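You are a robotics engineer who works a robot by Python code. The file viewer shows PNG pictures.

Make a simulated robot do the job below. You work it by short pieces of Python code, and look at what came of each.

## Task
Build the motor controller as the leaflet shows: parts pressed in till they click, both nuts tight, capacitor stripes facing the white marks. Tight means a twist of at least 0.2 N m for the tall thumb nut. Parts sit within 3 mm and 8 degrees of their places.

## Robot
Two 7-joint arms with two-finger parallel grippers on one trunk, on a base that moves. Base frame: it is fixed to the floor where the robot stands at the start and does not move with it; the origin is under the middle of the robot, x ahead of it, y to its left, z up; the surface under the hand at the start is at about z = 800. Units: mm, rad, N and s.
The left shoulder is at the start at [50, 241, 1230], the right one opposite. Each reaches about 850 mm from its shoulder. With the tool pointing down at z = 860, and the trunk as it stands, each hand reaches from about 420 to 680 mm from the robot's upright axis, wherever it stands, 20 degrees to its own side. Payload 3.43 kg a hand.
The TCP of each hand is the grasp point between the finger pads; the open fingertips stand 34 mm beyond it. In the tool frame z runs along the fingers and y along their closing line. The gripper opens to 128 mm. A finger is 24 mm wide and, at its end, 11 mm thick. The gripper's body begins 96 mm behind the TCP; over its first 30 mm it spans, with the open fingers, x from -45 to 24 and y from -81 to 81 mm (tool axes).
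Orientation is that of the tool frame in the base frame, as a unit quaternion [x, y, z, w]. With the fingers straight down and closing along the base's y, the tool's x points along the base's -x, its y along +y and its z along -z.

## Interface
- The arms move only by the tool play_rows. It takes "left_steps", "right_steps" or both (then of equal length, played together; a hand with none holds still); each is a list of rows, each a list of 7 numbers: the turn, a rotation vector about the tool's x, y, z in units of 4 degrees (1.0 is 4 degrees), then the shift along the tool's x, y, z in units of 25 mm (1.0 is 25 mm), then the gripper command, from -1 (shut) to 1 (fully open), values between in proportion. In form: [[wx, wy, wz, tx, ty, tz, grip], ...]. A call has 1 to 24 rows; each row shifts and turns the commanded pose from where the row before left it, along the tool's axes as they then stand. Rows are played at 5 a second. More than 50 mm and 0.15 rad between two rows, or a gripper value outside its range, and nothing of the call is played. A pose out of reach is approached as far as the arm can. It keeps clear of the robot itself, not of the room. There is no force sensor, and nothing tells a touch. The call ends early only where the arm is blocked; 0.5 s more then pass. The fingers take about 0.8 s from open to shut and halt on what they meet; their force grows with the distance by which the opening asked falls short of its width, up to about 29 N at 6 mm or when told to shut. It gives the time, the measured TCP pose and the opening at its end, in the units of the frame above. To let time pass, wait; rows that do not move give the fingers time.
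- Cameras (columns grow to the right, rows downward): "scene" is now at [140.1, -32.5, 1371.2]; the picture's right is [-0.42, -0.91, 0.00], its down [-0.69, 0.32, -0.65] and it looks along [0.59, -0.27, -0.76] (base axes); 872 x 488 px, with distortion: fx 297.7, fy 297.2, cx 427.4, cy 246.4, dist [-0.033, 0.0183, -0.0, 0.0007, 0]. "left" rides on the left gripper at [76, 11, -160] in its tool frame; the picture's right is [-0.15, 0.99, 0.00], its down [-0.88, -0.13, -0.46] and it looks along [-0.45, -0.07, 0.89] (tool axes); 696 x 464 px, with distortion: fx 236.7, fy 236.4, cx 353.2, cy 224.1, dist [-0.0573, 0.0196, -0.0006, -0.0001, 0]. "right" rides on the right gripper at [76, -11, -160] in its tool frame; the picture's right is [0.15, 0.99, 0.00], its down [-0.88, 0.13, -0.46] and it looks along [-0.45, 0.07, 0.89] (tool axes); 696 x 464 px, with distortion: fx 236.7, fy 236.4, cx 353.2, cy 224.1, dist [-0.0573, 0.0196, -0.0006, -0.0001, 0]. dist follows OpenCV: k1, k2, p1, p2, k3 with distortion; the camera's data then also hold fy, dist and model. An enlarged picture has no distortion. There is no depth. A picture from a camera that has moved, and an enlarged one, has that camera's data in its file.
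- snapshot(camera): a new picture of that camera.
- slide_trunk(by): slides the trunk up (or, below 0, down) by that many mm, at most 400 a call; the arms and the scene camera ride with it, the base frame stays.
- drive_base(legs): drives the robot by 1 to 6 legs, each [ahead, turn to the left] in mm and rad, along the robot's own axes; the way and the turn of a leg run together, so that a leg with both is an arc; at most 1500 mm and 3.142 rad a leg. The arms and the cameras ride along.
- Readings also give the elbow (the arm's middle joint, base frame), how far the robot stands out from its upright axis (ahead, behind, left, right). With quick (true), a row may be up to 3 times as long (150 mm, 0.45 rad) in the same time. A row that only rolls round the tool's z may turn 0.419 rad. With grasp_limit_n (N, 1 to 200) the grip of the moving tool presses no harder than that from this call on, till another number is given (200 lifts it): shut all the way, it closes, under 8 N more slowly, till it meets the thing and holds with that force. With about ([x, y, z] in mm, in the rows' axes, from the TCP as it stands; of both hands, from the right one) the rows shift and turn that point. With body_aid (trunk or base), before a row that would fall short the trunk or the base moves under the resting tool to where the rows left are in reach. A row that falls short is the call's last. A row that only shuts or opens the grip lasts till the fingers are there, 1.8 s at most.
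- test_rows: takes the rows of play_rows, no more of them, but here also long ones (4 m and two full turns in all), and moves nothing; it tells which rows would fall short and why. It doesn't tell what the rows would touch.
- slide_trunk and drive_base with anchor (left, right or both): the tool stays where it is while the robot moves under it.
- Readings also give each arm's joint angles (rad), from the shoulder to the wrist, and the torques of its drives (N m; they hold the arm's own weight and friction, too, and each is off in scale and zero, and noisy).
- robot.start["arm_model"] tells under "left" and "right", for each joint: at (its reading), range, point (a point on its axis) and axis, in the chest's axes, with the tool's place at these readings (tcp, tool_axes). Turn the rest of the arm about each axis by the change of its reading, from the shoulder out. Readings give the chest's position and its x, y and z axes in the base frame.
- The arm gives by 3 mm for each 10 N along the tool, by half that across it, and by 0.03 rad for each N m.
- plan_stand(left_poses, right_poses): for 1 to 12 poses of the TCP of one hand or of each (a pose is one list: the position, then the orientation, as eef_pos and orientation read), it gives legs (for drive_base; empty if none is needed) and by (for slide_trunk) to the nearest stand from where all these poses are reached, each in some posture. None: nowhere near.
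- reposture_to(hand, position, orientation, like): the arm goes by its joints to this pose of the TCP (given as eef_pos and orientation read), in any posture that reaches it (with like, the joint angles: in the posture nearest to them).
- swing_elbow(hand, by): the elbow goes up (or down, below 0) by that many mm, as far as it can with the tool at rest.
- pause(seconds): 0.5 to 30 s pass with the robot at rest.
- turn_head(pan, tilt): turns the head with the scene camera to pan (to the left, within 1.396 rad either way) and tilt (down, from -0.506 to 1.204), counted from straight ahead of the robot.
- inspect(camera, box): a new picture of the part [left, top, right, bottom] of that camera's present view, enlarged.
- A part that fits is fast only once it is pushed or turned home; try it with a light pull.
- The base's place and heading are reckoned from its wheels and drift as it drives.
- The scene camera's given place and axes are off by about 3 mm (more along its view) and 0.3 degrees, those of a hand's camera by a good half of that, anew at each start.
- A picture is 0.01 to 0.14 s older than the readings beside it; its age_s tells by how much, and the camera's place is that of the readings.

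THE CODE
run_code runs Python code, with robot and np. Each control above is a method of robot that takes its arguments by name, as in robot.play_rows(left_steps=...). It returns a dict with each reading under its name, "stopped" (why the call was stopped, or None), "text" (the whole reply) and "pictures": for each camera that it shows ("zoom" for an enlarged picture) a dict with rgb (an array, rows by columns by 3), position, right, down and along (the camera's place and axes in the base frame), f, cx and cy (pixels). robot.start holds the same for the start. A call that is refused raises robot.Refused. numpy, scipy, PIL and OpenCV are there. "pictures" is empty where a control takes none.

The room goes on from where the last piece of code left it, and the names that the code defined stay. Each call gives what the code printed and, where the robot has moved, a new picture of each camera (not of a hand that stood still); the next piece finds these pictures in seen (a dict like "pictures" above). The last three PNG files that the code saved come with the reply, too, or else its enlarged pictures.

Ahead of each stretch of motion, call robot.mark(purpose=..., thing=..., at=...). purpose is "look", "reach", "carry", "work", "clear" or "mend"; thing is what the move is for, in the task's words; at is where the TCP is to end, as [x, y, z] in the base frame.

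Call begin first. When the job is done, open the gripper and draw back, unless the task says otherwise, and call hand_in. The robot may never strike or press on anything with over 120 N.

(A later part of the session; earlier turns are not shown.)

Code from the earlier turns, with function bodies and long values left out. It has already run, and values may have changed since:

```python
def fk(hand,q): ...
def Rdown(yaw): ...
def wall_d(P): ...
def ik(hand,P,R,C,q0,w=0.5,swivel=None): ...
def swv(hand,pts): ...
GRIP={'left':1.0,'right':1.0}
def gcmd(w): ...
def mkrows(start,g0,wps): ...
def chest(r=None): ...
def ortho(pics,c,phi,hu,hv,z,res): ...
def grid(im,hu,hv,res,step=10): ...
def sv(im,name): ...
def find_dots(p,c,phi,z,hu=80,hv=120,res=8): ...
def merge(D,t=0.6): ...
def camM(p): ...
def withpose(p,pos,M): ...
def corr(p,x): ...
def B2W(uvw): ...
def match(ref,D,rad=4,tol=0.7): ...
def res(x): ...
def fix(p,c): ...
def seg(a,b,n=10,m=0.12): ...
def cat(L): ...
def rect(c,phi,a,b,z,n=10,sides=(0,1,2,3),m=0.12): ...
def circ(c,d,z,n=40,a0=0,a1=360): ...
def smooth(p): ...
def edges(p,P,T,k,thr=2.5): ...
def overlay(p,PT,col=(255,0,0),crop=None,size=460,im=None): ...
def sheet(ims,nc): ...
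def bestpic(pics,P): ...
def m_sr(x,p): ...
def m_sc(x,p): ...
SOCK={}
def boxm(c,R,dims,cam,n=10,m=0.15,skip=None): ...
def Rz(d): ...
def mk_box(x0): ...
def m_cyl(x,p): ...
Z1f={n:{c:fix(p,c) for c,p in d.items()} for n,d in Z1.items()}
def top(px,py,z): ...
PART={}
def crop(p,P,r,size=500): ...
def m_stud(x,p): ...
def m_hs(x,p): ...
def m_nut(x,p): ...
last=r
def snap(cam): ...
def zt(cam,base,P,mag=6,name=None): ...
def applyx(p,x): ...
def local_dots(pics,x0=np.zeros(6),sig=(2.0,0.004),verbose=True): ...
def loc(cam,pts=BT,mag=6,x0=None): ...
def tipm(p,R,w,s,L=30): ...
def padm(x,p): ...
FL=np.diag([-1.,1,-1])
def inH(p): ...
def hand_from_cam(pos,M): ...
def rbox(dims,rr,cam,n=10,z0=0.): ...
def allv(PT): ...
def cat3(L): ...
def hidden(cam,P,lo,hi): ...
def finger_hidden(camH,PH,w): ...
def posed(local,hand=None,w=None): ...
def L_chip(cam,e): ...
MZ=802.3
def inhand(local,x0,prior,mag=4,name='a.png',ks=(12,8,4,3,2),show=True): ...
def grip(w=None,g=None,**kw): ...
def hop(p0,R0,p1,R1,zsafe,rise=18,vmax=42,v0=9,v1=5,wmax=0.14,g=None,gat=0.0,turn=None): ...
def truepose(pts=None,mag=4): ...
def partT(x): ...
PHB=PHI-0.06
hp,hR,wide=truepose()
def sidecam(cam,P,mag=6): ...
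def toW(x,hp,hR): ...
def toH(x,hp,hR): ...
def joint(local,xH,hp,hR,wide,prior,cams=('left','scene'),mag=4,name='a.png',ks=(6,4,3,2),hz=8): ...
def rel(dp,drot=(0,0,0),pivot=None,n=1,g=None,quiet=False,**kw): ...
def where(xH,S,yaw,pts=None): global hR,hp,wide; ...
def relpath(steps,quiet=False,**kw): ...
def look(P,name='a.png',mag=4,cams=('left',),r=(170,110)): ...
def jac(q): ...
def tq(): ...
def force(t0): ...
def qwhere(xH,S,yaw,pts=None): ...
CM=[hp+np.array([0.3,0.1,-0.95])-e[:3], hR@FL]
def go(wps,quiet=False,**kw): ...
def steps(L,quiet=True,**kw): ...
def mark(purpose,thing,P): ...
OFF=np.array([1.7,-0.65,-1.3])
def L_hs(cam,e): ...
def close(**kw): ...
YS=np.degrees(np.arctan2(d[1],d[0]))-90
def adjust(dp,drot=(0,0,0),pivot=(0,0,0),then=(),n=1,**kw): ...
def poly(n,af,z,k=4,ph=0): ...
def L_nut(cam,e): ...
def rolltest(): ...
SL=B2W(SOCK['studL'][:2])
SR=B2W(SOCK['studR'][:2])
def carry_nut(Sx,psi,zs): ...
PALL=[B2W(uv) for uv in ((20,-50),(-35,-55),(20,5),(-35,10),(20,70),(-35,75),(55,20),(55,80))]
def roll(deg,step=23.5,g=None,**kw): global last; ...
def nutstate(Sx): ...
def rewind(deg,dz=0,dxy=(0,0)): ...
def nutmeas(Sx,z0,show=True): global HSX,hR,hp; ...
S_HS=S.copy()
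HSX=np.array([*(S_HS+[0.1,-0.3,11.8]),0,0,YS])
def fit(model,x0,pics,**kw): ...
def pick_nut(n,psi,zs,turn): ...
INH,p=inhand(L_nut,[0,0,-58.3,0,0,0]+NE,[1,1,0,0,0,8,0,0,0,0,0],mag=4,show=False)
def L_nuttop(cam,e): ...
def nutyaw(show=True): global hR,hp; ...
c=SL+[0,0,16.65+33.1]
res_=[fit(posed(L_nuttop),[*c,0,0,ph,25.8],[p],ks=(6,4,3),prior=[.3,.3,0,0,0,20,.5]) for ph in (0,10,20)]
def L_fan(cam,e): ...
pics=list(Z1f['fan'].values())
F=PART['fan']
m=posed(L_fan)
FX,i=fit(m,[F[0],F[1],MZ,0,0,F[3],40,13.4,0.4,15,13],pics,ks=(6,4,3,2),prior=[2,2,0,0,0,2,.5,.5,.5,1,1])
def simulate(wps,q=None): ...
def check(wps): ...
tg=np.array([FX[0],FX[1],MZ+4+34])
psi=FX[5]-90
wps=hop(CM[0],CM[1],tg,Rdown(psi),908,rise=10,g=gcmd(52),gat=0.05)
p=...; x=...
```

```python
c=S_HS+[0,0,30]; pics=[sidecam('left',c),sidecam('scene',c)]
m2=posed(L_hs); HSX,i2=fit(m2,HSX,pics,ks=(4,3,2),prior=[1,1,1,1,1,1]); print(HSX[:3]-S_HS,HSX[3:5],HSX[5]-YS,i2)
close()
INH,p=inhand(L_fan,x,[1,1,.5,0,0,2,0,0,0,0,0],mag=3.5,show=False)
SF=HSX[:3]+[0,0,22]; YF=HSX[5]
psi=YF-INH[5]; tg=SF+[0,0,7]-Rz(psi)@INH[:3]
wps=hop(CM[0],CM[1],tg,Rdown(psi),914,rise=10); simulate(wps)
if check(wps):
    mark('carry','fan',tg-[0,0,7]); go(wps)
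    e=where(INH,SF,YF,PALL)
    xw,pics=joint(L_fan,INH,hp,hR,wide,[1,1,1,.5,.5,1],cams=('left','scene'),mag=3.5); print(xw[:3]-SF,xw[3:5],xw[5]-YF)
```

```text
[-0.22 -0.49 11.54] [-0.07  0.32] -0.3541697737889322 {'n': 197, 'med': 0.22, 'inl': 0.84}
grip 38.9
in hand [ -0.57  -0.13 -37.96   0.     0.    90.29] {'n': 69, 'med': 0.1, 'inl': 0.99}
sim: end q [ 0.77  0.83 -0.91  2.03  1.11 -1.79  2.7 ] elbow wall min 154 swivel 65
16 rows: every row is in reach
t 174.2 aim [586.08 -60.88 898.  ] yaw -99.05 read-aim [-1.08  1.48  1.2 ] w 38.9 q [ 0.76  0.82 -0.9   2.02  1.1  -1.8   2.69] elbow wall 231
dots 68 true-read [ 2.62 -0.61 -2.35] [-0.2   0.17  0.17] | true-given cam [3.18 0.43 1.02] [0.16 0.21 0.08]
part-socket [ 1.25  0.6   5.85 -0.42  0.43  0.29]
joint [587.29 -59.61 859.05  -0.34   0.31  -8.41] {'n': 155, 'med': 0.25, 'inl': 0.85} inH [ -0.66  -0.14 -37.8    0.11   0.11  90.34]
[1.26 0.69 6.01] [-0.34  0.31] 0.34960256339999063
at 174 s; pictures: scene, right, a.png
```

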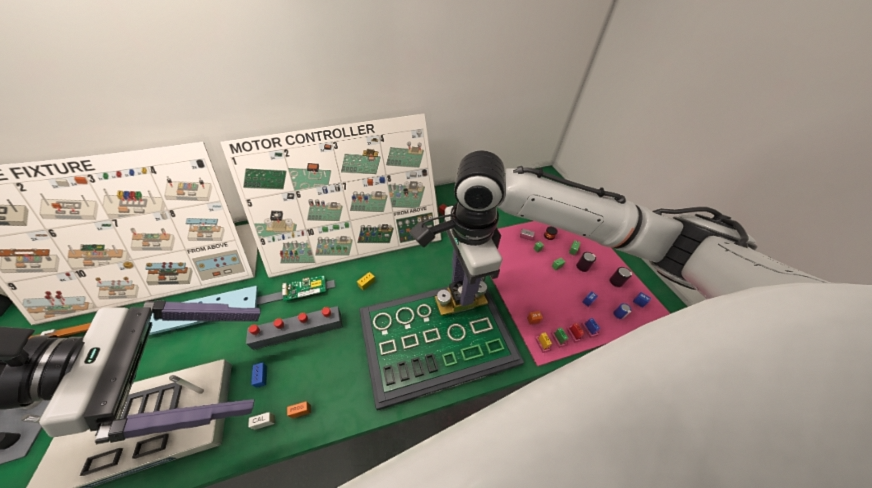

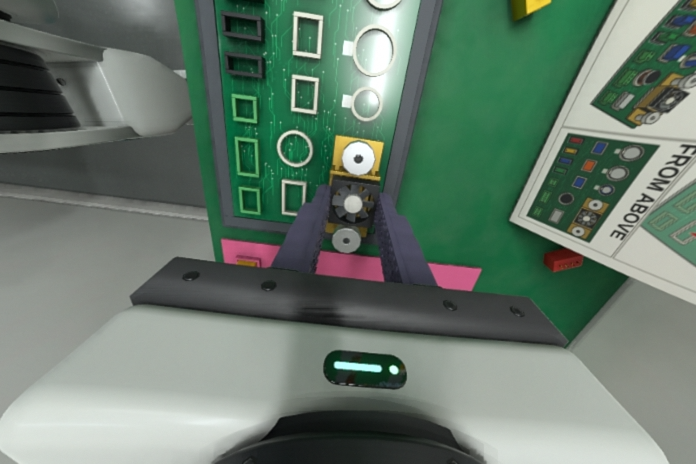

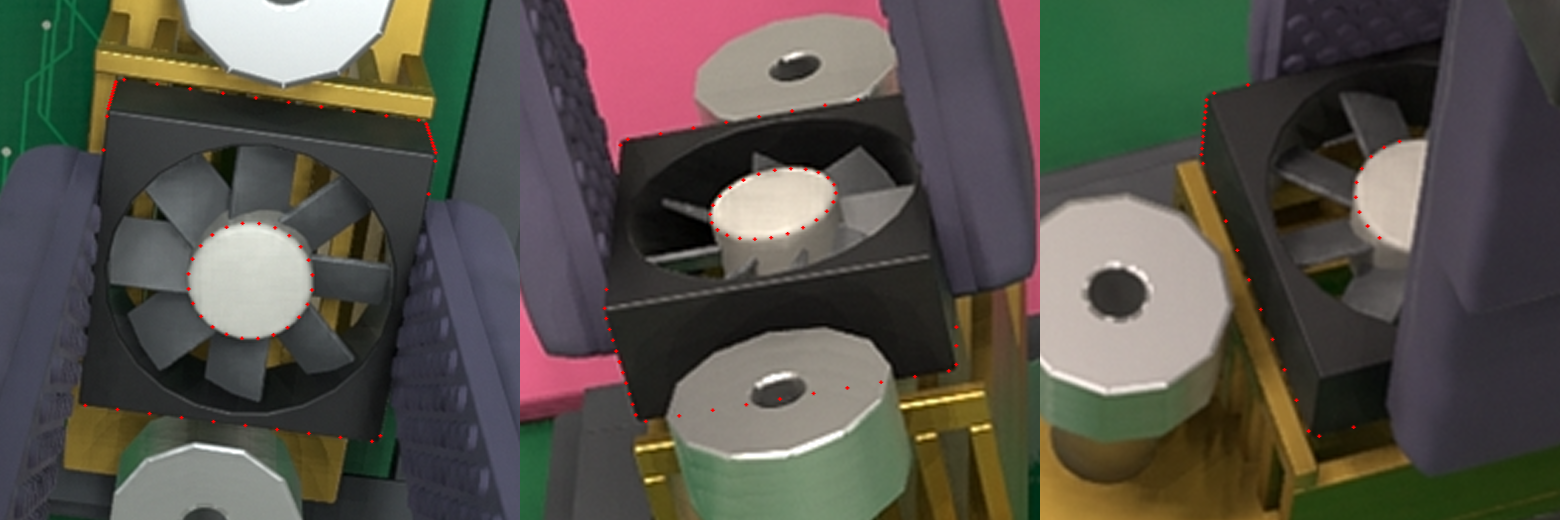

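```python
INH=toH(xw,hp,hR); e=np.r_[xw[:3]-SF,xw[3:5],xw[5]-YF]; t0=tq(); cz=e[2]+0.4
adjust([-e[0],-e[1],-1.2],[0.25,0,-e[5]],INH[:3]); cz-=1.2
e=qwhere(INH,SF,YF,PALL); print('%.1f'%cz,e,force(t0))
adjust([-e[0]*.7,-e[1]*.7,-1.0],[0,0,-e[5]*.7],INH[:3],then=[(0,0,-1.8)]); cz-=2.8
e=qwhere(INH,SF,YF,PALL); print('%.1f'%cz,e,force(t0))
if e[2]<3.5:
    mark('work','fan',CM[0]-[0,0,2.4])
    for k in range(3):
        steps([(0,0,-2)]); cz-=2
        e=qwhere(INH,SF,YF,PALL); print('%.1f'%cz,e,force(t0))
look(SF+[0,0,8],cams=('left','scene'),r=(170,130))
```

```text
5.2 [-0.03  0.55  5.24  0.16  0.05 -0.17] [-0.13  0.02 -0.2 ]
2.4 [-0.02  0.03  2.44  0.14  0.09 -0.15] [ 0.4  -0.21 -1.38]
0.4 [ 0.01 -0.19  1.44  0.13  0.06 -0.16] [ 0.76  0.07 -4.63]
-1.6 [-0.05  0.14  0.56 -0.08  0.18 -0.14] [ 1.78  0.55 -7.14]
-3.6 [-0.05  0.14  0.55 -0.08  0.17 -0.14] [  2.07   0.83 -10.9 ]
at 177 s; pictures: scene, right, a.png
```

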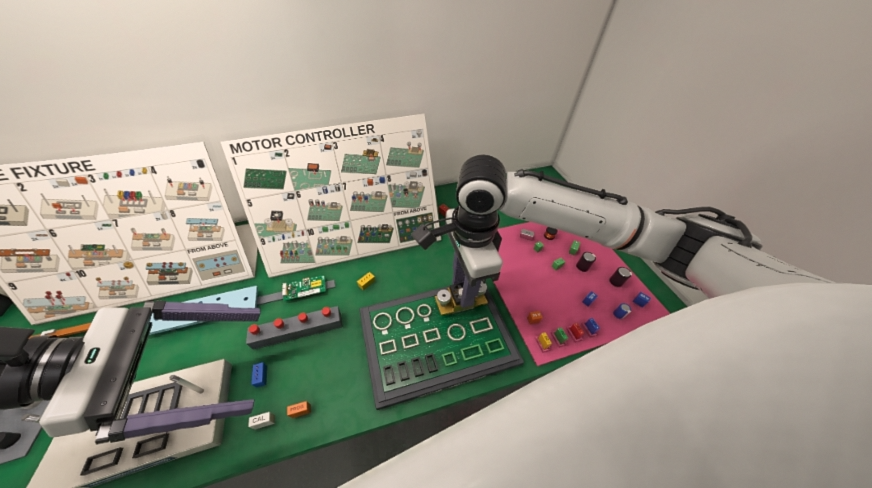

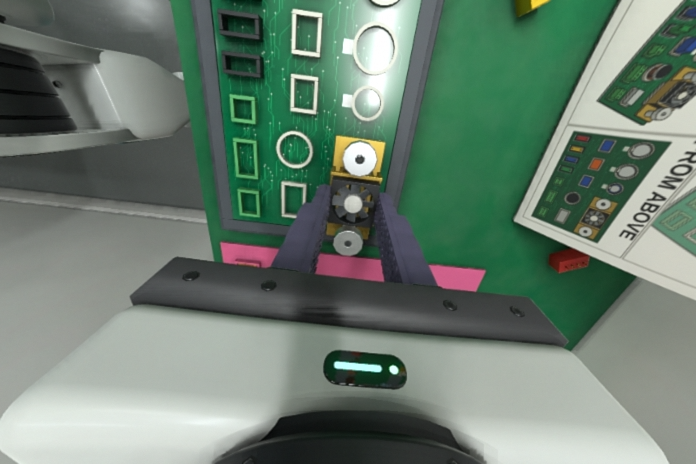

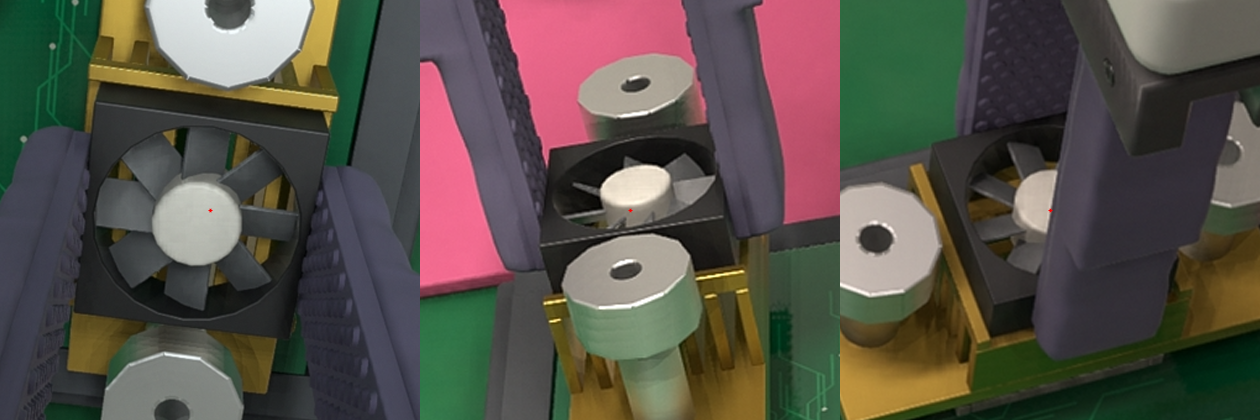

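```python
steps([(0,0,-4)]); cz-=4
e=qwhere(INH,SF,YF,PALL); print('%.1f'%cz,e,force(t0))
steps([(0,0,5),(0,0,3.2),(0,0,1.6)]); cz+=9.8
e=qwhere(INH,SF,YF,PALL); print('%.1f'%cz,e,force(t0))
look(SF+[0,0,8],cams=('left','scene'),r=(170,130))
```

```text
-7.6 [-0.05  0.14  0.55 -0.08  0.14 -0.14] [  3.51   1.93 -18.96]
2.2 [-0.06  0.14  0.56 -0.05  0.19 -0.13] [-0.88 -0.63  4.81]
at 178 s; pictures: scene, a.png
```

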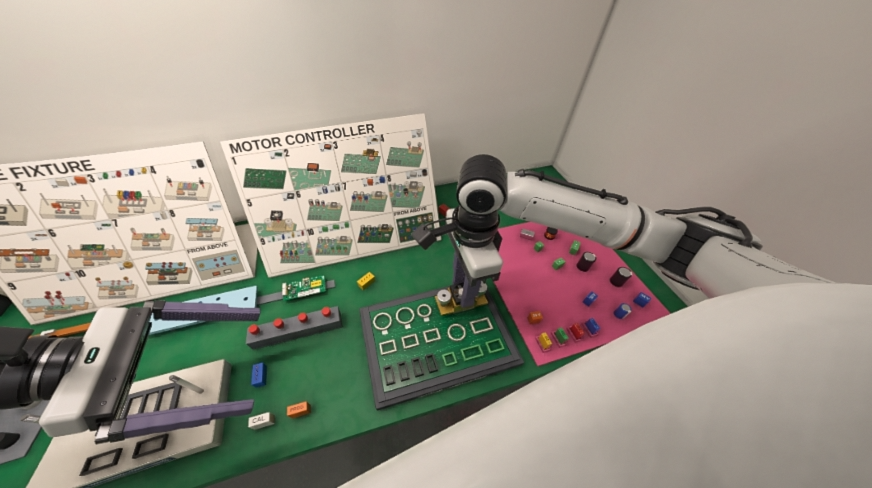

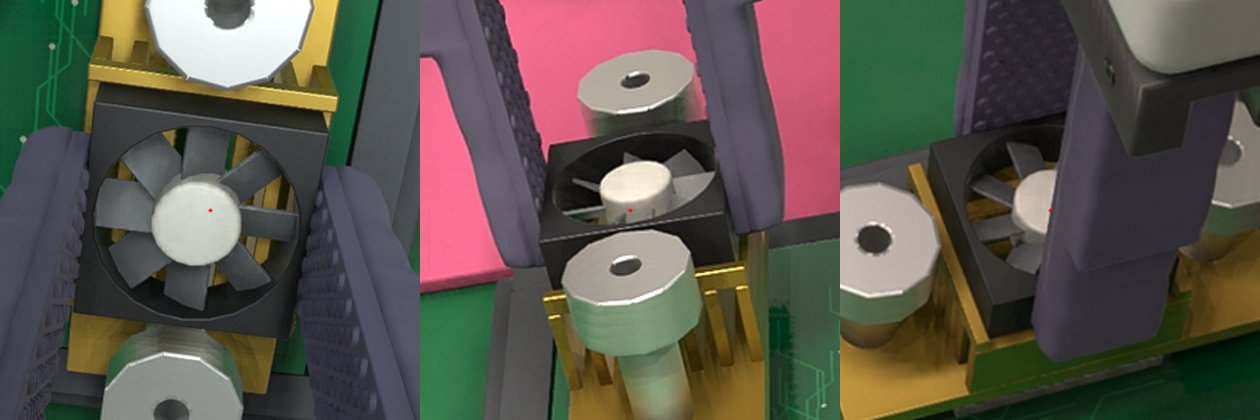

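```python
mark('clear','fan',CM[0]+[0,0,15])
steps([(0,0,-1.6),(0,0,0,gcmd(50))]); print(last['right_grip_width'])
def rcyl(d,h,rr,cam,n=18,sides=True):
    """silhouette of a cylinder with rounded rims"""
    a=np.arctan2(cam[1],cam[0]); D=np.hypot(cam[0],cam[1]); t=np.arccos(min(1,d/2/max(D,1e-6))); L=[]
    for z,a0,a1,sg in ((h-rr,a+t+.15,a+2*np.pi-t-.15,1),(rr,a-t+.15,a+t-.15,-1)):
        th=np.linspace(a0,a1,n); er=np.stack([np.cos(th),np.sin(th),0*th],1); T=np.stack([-np.sin(th),np.cos(th),0*th],1)
        C=er*(d/2-rr)+[0,0,z]; nv=np.cross(T,cam-C); nv/=np.linalg.norm(nv,axis=1)[:,None]; nv*=np.sign((nv*(er+[0,0,sg])).sum(1))[:,None]
        L.append((C+nv*rr,T,np.ones(n,bool)))
    for s in (1,-1):
        q=d/2*np.array([np.cos(a+s*t),np.sin(a+s*t)]); P,T=seg([*q,rr],[*q,h-rr],10); L.append((P,T,np.full(10,sides)))
    return cat3(L)
def L_cap(cam,e):
    d,h,rr,dd,sa,dz=e; L=[rcyl(d,h,rr,cam),allv(circ([0,0],dd,h+dz,26,180+sa+8,540-sa-8))]
    for s in (1,-1):
        er=np.array([np.cos(np.radians(180+s*sa)),np.sin(np.radians(180+s*sa)),0])
        L.append(allv(seg(er*dd/2+[0,0,h],er*(d/2-0.6)+[0,0,h],4,0.25)))
        P,T=seg(er*d/2+[0,0,2],er*d/2+[0,0,h-2],8); L.append((P,T,np.full(8,(cam-er*d/2)[:2]@er[:2]>0.25*np.hypot(*cam[:2]))))
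    return cat3(L)
CAP={}; ims=[]
for n,ang,d,h,dd in (('capA',-98,29.5,40,23),('capB',-134,29.5,40,23),('capS',176,21.5,29.5,15.5)):
    pics=list(Z1f[n].values()); m=posed(L_cap)
    x,i=fit(m,[*PART[n][:2],MZ,0,0,ang-180,d,h,1.2,dd,19,0],pics,ks=(5,4,3,2),prior=[1,1,0,0,0,8,.5,1,.5,1,4,.2]); x[5]=(x[5]+180)%360-180; CAP[n]=x; print(n,x,i)
    ims+=[overlay(p,m(x,p),size=330) for p in pics]
sv(sheet(ims,4),'a.png')
```

```text
49.9
capA [ 558.05 -380.37  802.3     0.      0.     83.21   29.41   40.56    1.22   24.08   20.74   -0.5 ] {'n': 354, 'med': 0.3, 'inl': 0.85}
capB [ 492.26 -420.55  802.3     0.      0.     46.1    29.25   40.34    1.06   24.     20.36   -0.37] {'n': 357, 'med': 0.39, 'inl': 0.73}
capS [ 428.79 -359.64  802.3     0.      0.     -3.31   21.89   30.22    1.52   16.07   20.43   -0.32] {'n': 368, 'med': 0.31, 'inl': 0.79}
at 179 s; pictures: scene, right, a.png
```

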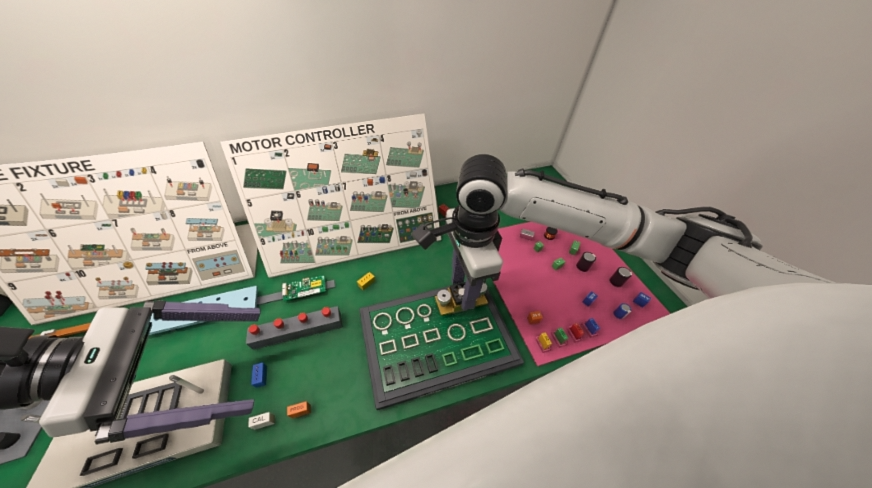

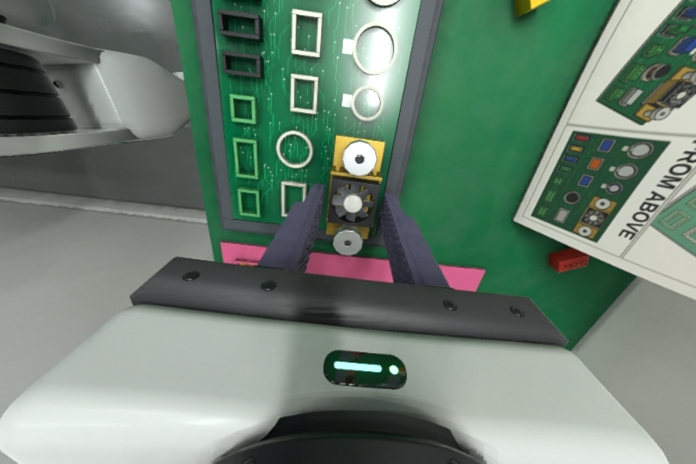

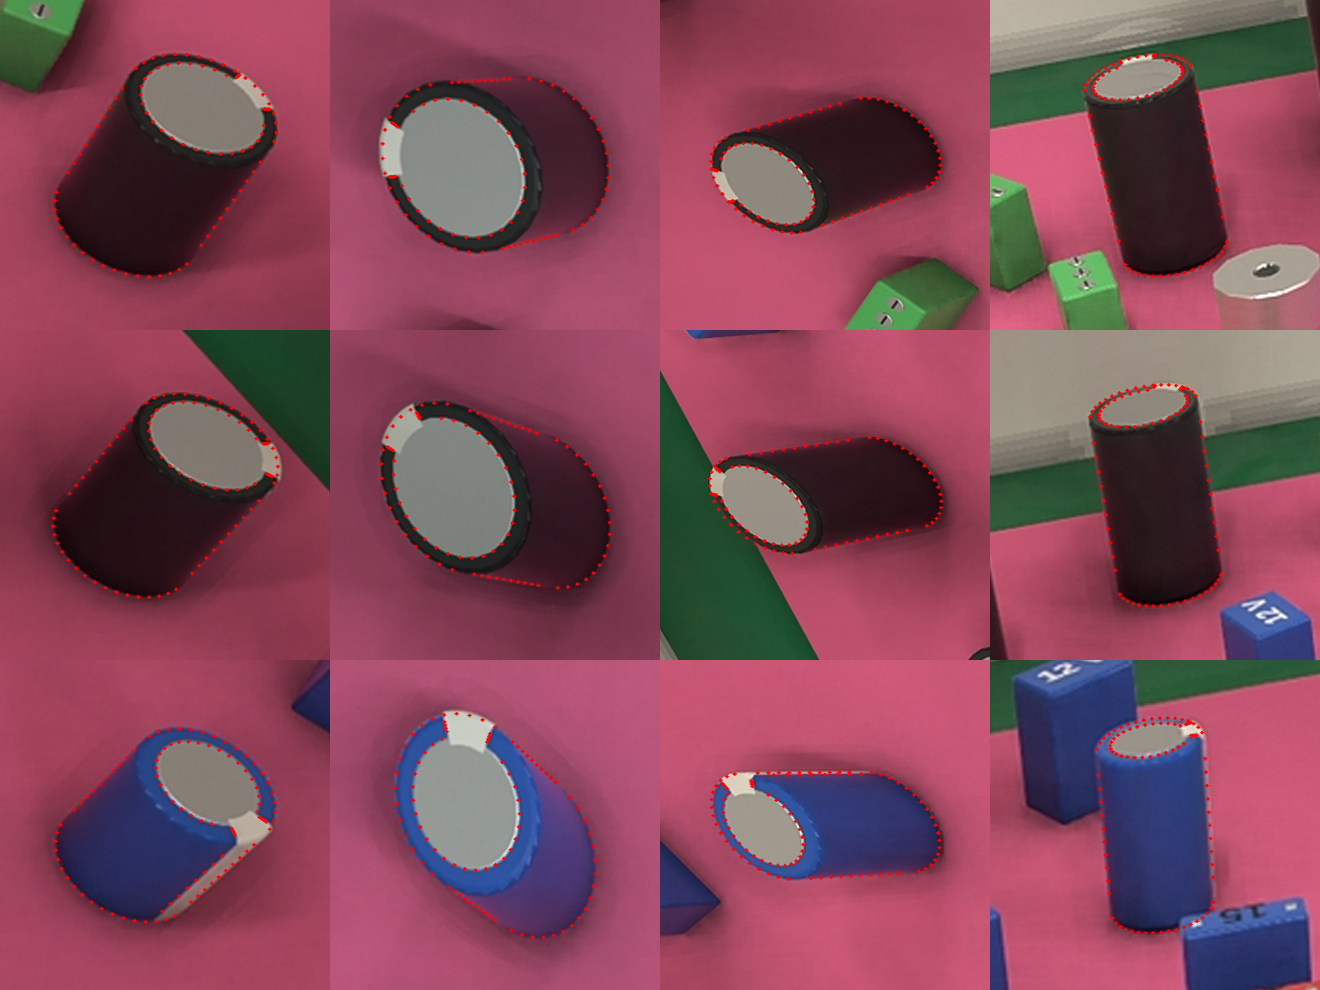

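```python
def reach(thing,xy,psi,tip,w,zs,turn=None,rise=10,gat=0.05):
    tg=np.array([xy[0],xy[1],MZ+tip+34])
    wps=hop(CM[0],CM[1],tg,Rdown(psi),zs,rise=rise,g=gcmd(w),gat=gat,turn=turn,wmax=0.146); simulate(wps)
    if not check(wps): raise SystemError('not in reach')
    mark('reach',thing,tg); go(wps)
CE={'capA':[29.5,40.3,1.3,24.05,20.5,-0.3],'capB':[29.5,40.3,1.3,24.05,20.5,-0.3],'capS':[21.9,30.2,1.5,16.05,20.5,-0.3]}
n='capS'; psi=-85
reach('small blue capacitor',CAP[n][:2],psi,12,32,908)
x,p=inhand(L_cap,[0,0,-46,0,0,CAP[n][5]-psi]+CE[n],[2,2,1,0,0,4,0,0,0,0,0,0],mag=4)
```

```text
sim: end q [ 0.5   1.86 -1.26  1.98  1.54 -0.8   1.66] elbow wall min 115 swivel 129
14 rows: every row is in reach
t 182.2 aim [ 428.79 -359.64  848.3 ] yaw -85.00 read-aim [-1.19  0.84  2.4 ] w 32.1 q [ 0.42  1.87 -1.2   1.98  1.54 -0.78  1.68] elbow wall 119
in hand [  0.58  -0.37 -45.81   0.     0.    82.07] {'n': 98, 'med': 0.36, 'inl': 0.84}
at 182 s; pictures: scene, right, a.png
```

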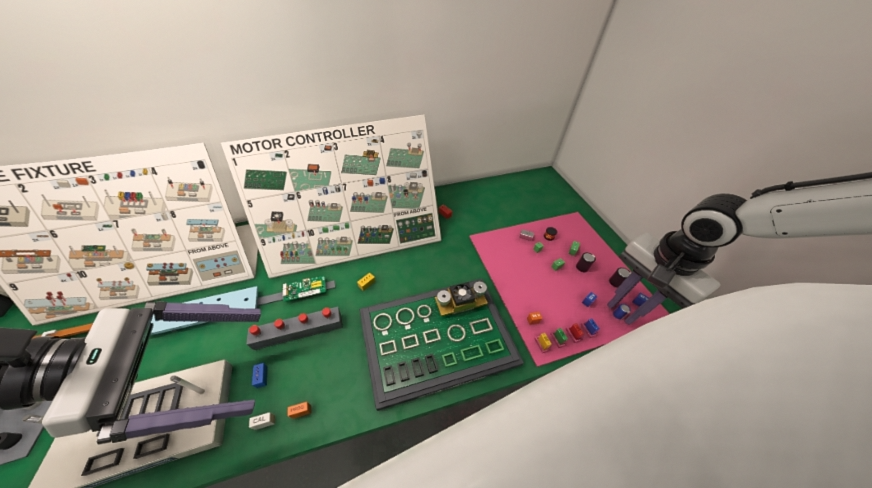

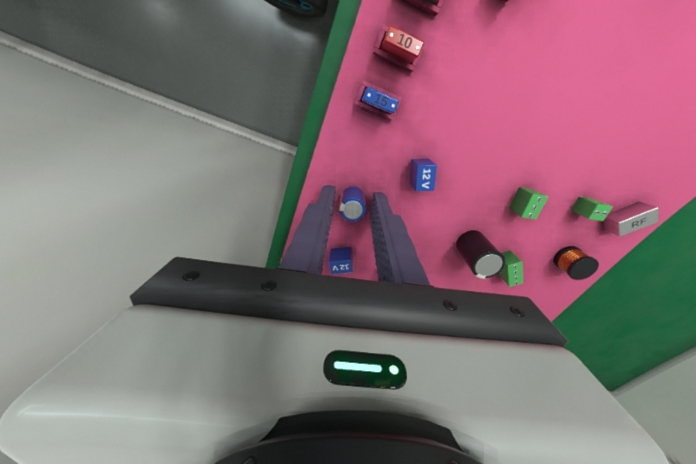

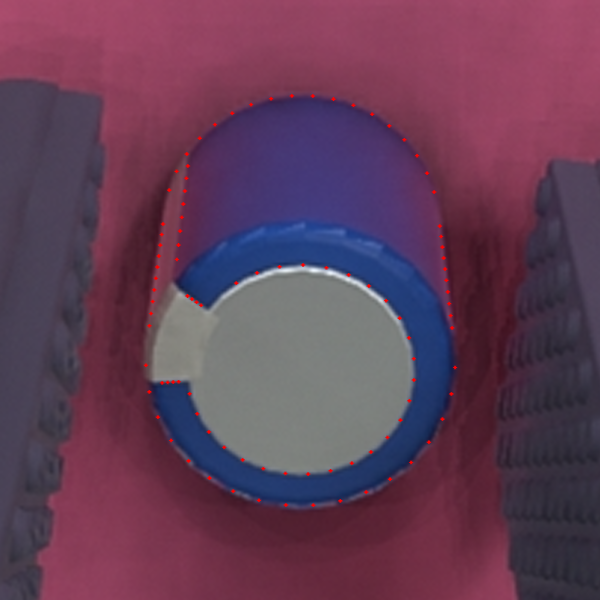

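```python
def sockS(n): return B2W(SOCK[n][:2])
def carry(thing,Sx,yaw,hz,zs,rise=10,turn=None,bias=(-0.6,-0.45,0.5)):
    psi=yaw-INH[5]; tg=Sx+[0,0,hz]-Rz(psi)@INH[:3]+np.array(bias)
    wps=hop(CM[0],CM[1],tg,Rdown(psi),zs,rise=rise,turn=turn,wmax=0.146); simulate(wps)
    if not check(wps): raise SystemError('not in reach')
    mark('carry',thing,tg-[0,0,hz]); go(wps)
close()
INH,p=inhand(L_cap,x,[1,1,0,1,1,4,0,0,0,0,0,0],mag=4,show=False)
SS=sockS('capS')
carry('small blue capacitor',SS,PHB,9,921)
e=where(INH,SS,PHB,PALL)
xw,pics=joint(L_cap,INH,hp,hR,wide,[1,1,1,.7,.7,2,.3,.3,.3,.3,1,.1],cams=('left','scene'),mag=4,hz=15); print(xw[:3]-SS,xw[3:5],xw[5]-PHB,xw[6:])
```

```text
grip 20.8
in hand [  0.37  -0.05 -45.81   0.4   -0.12  81.99] {'n': 62, 'med': 0.2, 'inl': 0.89}
sim: end q [ 0.84  0.6  -1.07  1.9   1.02 -1.77  2.66] elbow wall min 115 swivel 61
17 rows: every row is in reach
t 186.8 aim [599.11  17.01 874.81] yaw -90.35 read-aim [0.09 2.09 0.89] w 20.8 q [ 0.85  0.6  -1.08  1.89  1.02 -1.77  2.67] elbow wall 294
dots 69 true-read [ 1.61 -0.2  -2.1 ] [-0.15  0.21  0.24] | true-given cam [1.85 0.44 1.04] [0.07 0.14 0.13]
part-socket [ 1.01  1.13  8.29 -0.52 -0.27  0.11]
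joint [600.54  17.76 826.51  -0.55   0.16  -8.46] {'n': 154, 'med': 0.21, 'inl': 0.94} inH [  0.81  -0.16 -47.09  -0.03  -0.15  81.79]
[0.89 0.68 7.01] [-0.55  0.16] -0.0959536616766492 [22.28 30.13  1.59 15.89 20.52 -0.24]
at 187 s; pictures: scene, right, a.png
```

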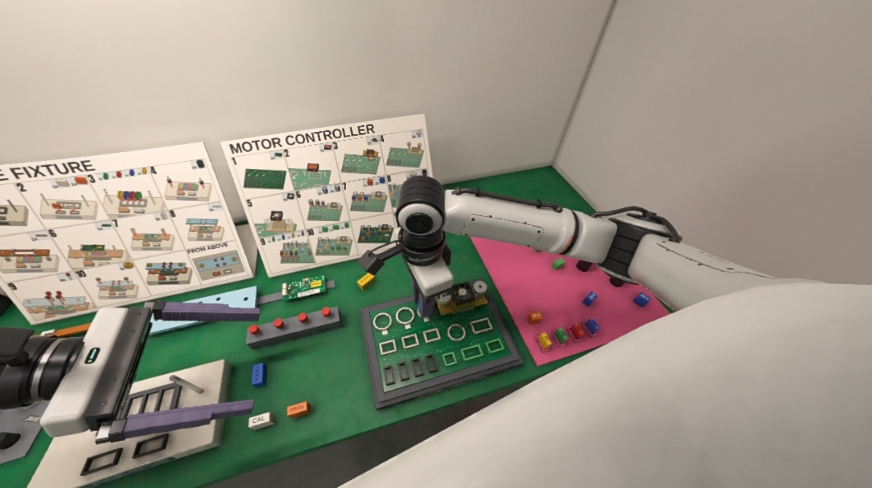

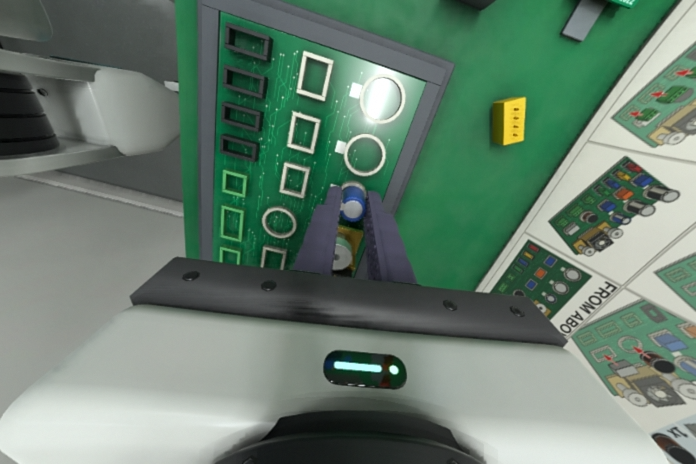

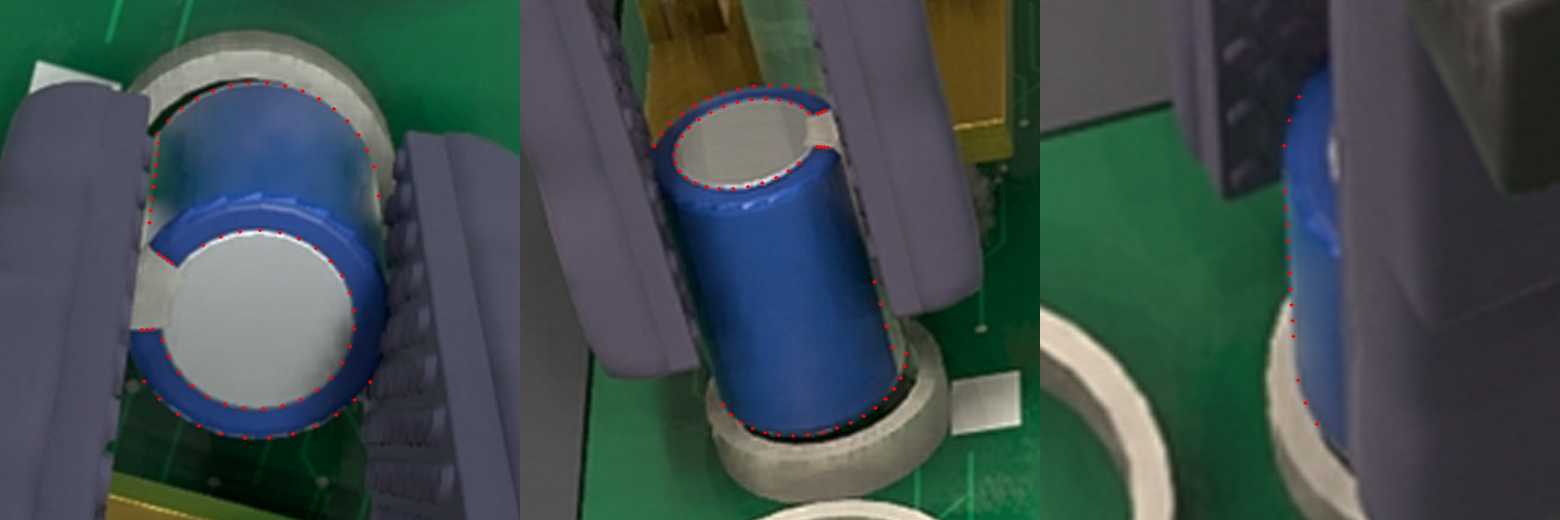

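```python
def insert(thing,Sx,yaw,rim,e,press=6.5,tol=0.55,pts=None):
    """e: measured part - socket at the hover. Returns True when the part holds a light pull."""
    global t0,cz
    pts=pts or PALL; t0=tq(); cz=e[2]+0.3
    rot=-np.array(e[3:6]); rot[:2]*=0.8
    dz=min(0,rim+1.0-e[2]); adjust([-e[0],-e[1],dz],rot,INH[:3]); cz+=dz
    e=qwhere(INH,Sx,yaw,pts); print('over %.1f'%cz,e)
    if np.hypot(e[0],e[1])>tol+0.25:
        adjust([-e[0]*.8,-e[1]*.8,0],[0,0,-e[5]*.7],INH[:3]); e=qwhere(INH,Sx,yaw,pts); print('over %.1f'%cz,e)
    d=e[2]-(rim-2.3)
    adjust([-e[0]*.7,-e[1]*.7,-0.25*d],[0,0,-e[5]*.6],INH[:3],then=[(0,0,-0.75*d)]); cz-=d
    e=qwhere(INH,Sx,yaw,pts); print('in   %.1f'%cz,e,force(t0))
    if e[2]>rim-0.9: print('NOT ENTERED'); return False
    return home(thing,Sx,yaw,e,press,pts)
def home(thing,Sx,yaw,e,press=6.5,pts=None):
    global cz
    pts=pts or PALL
    mark('work',thing,CM[0]-[0,0,cz]); d=cz+press; n=int(np.ceil(d/3.6))
    steps([(-e[0]*.3,-e[1]*.3,-d/n)]+[(0,0,-d/n)]*(n-1)); cz-=d
    e1=qwhere(INH,Sx,yaw,pts); print('home %.1f'%cz,e1,force(t0))
    if e1[2]>0.9: print('NOT HOME'); return False
    d=e1[2]+2.0-cz; steps([(0,0,d*.5),(0,0,d*.33),(0,0,d*.17)]); cz+=d
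    e2=qwhere(INH,Sx,yaw,pts); f=force(t0); print('pull %.1f'%cz,e2,f)
    ok=e2[2]-e1[2]<0.25; print('HOLDS' if ok else 'FREE'); return ok
INH=toH(xw,hp,hR); e=np.r_[xw[:3]-SS,xw[3:5],xw[5]-PHB]
ok=insert('small blue capacitor',SS,PHB,6,e)
look(SS+[0,0,14],cams=('left',),r=(170,110))
```

```text
over 7.3 [ 0.37 -0.07  7.25  0.13  0.37 -0.04]
in   3.7 [-0.38 -0.22  3.34  0.13  0.43 -0.09] [ 0.09 -0.01 -0.03]
home -6.5 [-0.1  -0.06  0.24 -0.07  0.19  0.02] [  3.26   1.63 -14.93]
pull 2.2 [-0.11 -0.05  0.26 -0.03  0.26  0.  ] [-0.83 -0.84  5.33]
HOLDS
at 190 s; pictures: scene, right, a.png
```

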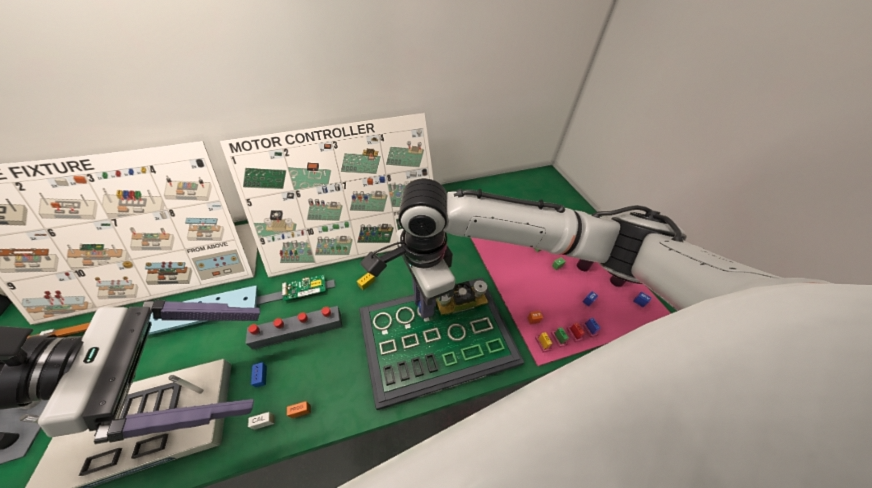

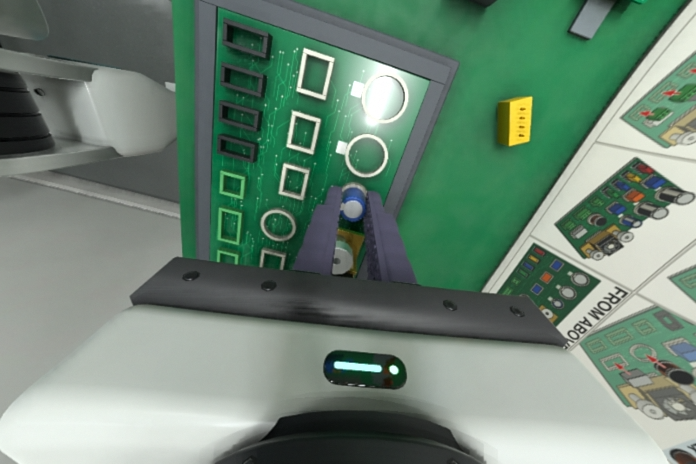

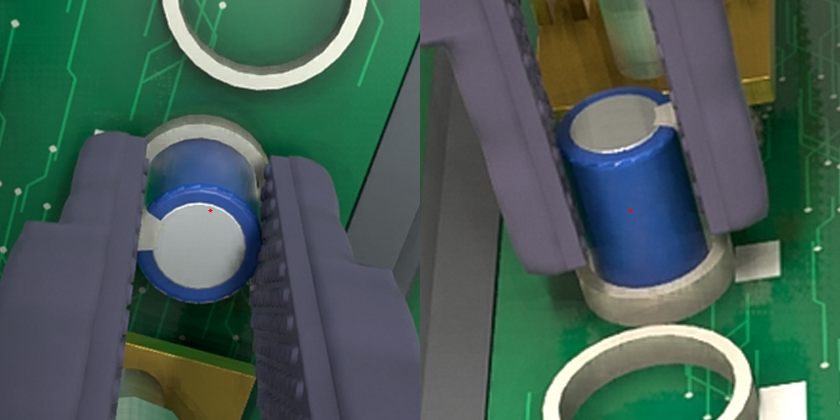

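```python
def simulate(wps,q=None):
    q=np.array(last['right_joint angles']) if q is None else q; C=chest(); mn=1e9; hm=1e9
    HP=np.array([[x,y,0] for x,y in ((45,30),(45,-30),(32,84),(32,-84),(-26,84),(-26,-84),(-110,13),(-110,-35))],float)
    for wp in wps:
        q,e,E=ik('right',wp['p']-OFF,wp['R'],C,q,w=1); mn=min(mn,wall_d(E))
        hm=min(hm,min(wall_d(wp['p']+(wp['R']@FL)@h) for h in HP))
    print('sim: end q',q,'elbow wall min',round(mn),'hand wall min',round(hm),'swivel',round(swv('right',fk('right',q)[2])))
    if mn<98 or hm<14: raise SystemError('too near the wall')
def release(thing,w,back=1.8):
    mark('clear',thing,CM[0]+[0,0,30])
    steps([(0,0,-back),(0,0,0,gcmd(w))]); print('open',last['right_grip_width'])
release('small blue capacitor',30)
n='capB'; psi=21
reach('black capacitor',CAP[n][:2],psi,16,40,908,gat=0.1)
x,p=inhand(L_cap,[0,0,-50.6,0,0,CAP[n][5]-psi]+CE[n],[2,2,0,0,0,4,.3,0,.3,.3,0,0],mag=3.5); print(x[6:])
```

```text
open 29.6
sim: end q [ 0.65  1.69 -1.2   1.63  1.64 -1.01 -0.43] elbow wall min 114 hand wall min 28 swivel 117
20 rows: every row is in reach
t 195.2 aim [ 492.26 -420.55  852.3 ] yaw 21.00 read-aim [-3.06  2.35  1.5 ] w 39.6 q [ 0.57  1.69 -1.13  1.63  1.65 -1.01 -0.41] elbow wall 115
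in hand [  0.13  -0.53 -50.6    0.     0.    26.14] {'n': 102, 'med': 0.17, 'inl': 0.93}
[29.99 40.3   1.69 23.87 20.5  -0.3 ]
at 195 s; pictures: scene, right, a.png
```

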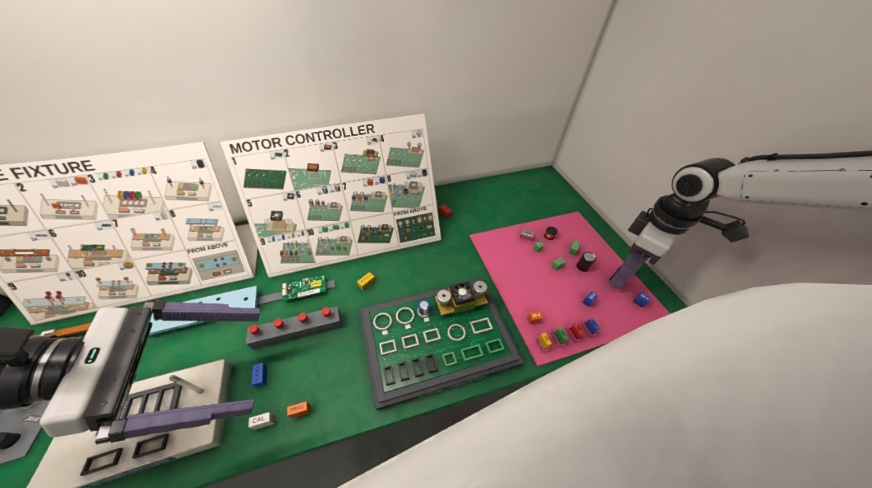

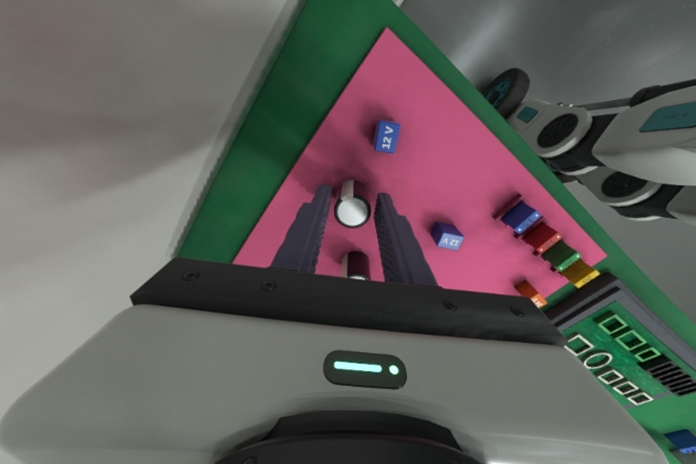

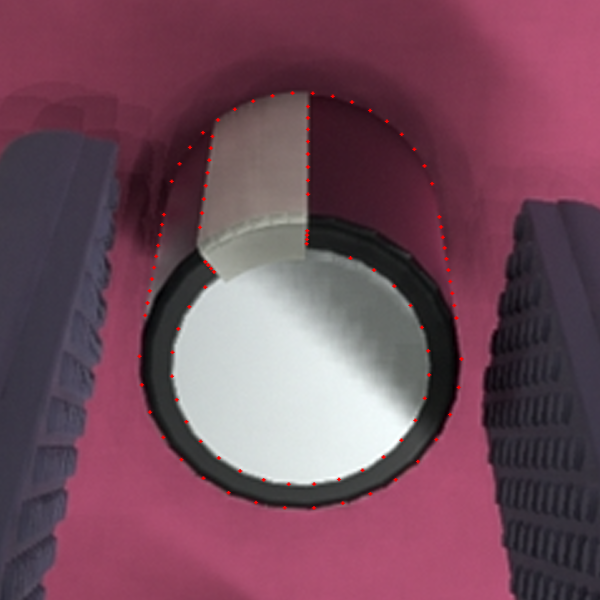

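```python
close()
INH,p=inhand(L_cap,x,[1,1,0,1,1,4,0,0,0,0,0,0],mag=3.5,show=False)
SS=sockS('capA')
carry('black capacitor',SS,PHB,9.5,922,rise=8)
PL=[B2W(uv) for uv in ((20,-20),(-35,10),(20,50),(-35,75),(20,100),(-20,105),(55,20))]
e=where(INH,SS,PHB,PL)
xw,pics=joint(L_cap,INH,hp,hR,wide,[1,1,1,.7,.7,2,.1,.2,.2,.2,1,.1],cams=('left','scene'),mag=3.5,hz=20); print(xw[:3]-SS,xw[3:5],xw[5]-PHB,xw[6:])
```

```text
grip 28.5
in hand [  0.04  -0.11 -50.6   -0.05  -0.    26.29] {'n': 86, 'med': 0.23, 'inl': 0.95}
sim: end q [ 0.94  0.35 -1.16  1.74  1.   -1.8   1.8 ] elbow wall min 114 hand wall min 28 swivel 58
20 rows: every row is in reach
t 200.4 aim [611.63 101.97 880.1 ] yaw -34.65 read-aim [ 0.77  1.33 -1.  ] w 28.5 q [ 1.06  0.39 -1.32  1.72  1.11 -1.68  1.85] elbow wall 361
dots 75 true-read [-0.07  0.04 -0.78] [-0.2   0.03  0.27] | true-given cam [0.23 0.31 1.29] [-0.25  0.23  0.25]
part-socket [ 0.11  0.52  8.23 -0.5   0.02  0.25]
joint [612.16 102.92 827.69  -0.32   0.05  -8.52] {'n': 206, 'med': 0.13, 'inl': 0.96} inH [ -0.15  -0.12 -50.63   0.08   0.13  25.87]
[-0.05  0.62  8.19] [-0.32  0.05] -0.16260666061917384 [30.15 40.4   1.9  24.05 20.42 -0.19]
at 200 s; pictures: scene, right, a.png
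```

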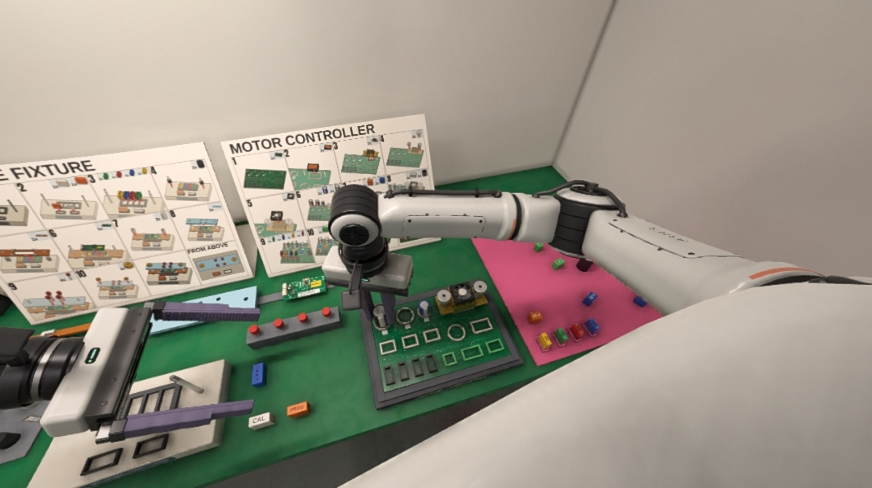

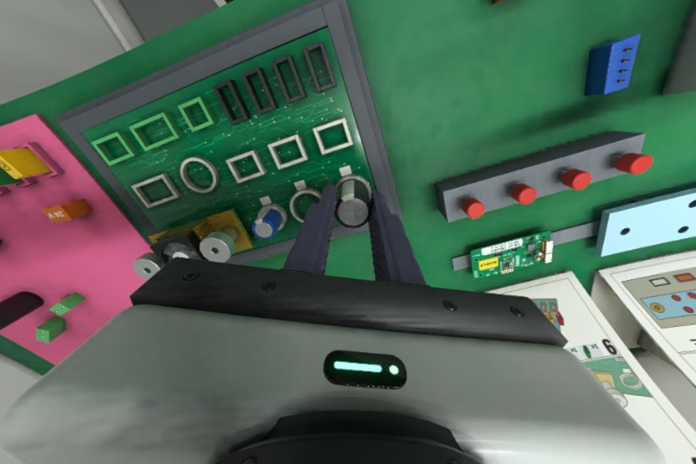

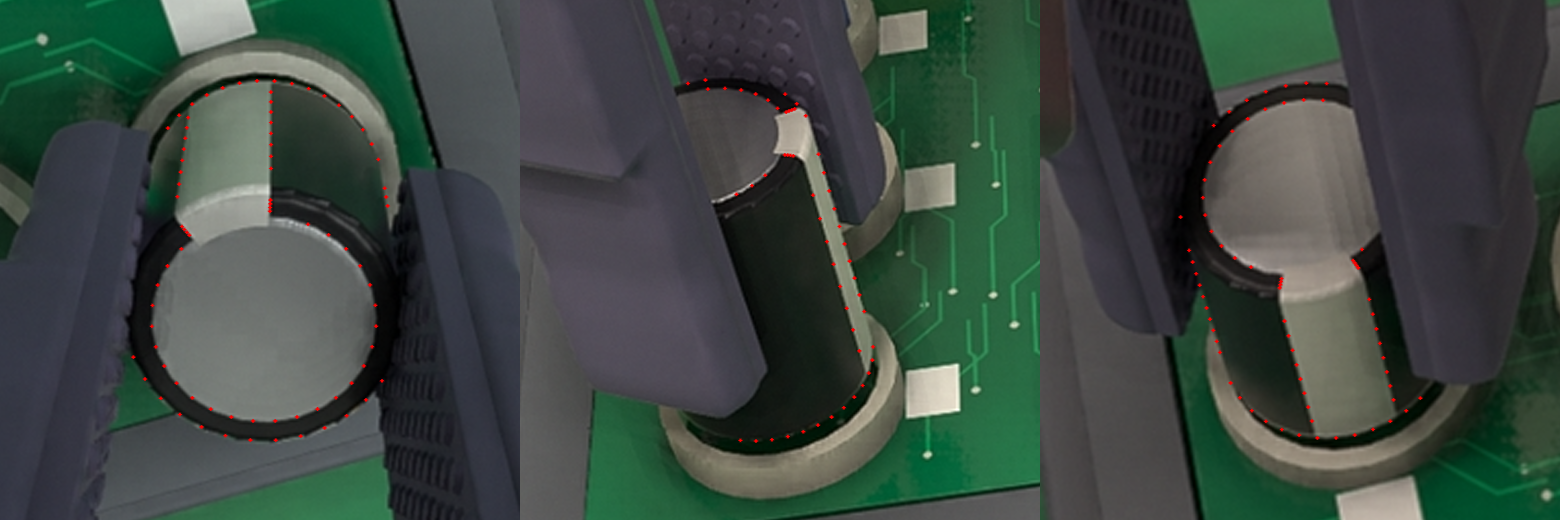

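```python
INH=toH(xw,hp,hR); e=np.r_[xw[:3]-SS,xw[3:5],xw[5]-PHB]; CE['capA']=list(xw[6:])
ok=insert('black capacitor',SS,PHB,6,e,pts=PL)
look(SS+[0,0,18],cams=('left',),r=(170,130))
```

```text
over 7.3 [-0.55  0.37  7.01 -0.13  0.44 -0.11]
in   4.0 [ 0.35 -0.18  4.39 -0.11  0.51 -0.18] [ 0.   -0.25  0.3 ]
home -6.5 [-0.15 -0.04  0.14 -0.12  0.31 -0.2 ] [  3.64   2.48 -15.32]
pull 2.1 [-0.16 -0.04  0.15 -0.11  0.32 -0.22] [-0.54  0.15  6.26]
HOLDS
at 203 s; pictures: scene, right, a.png
```

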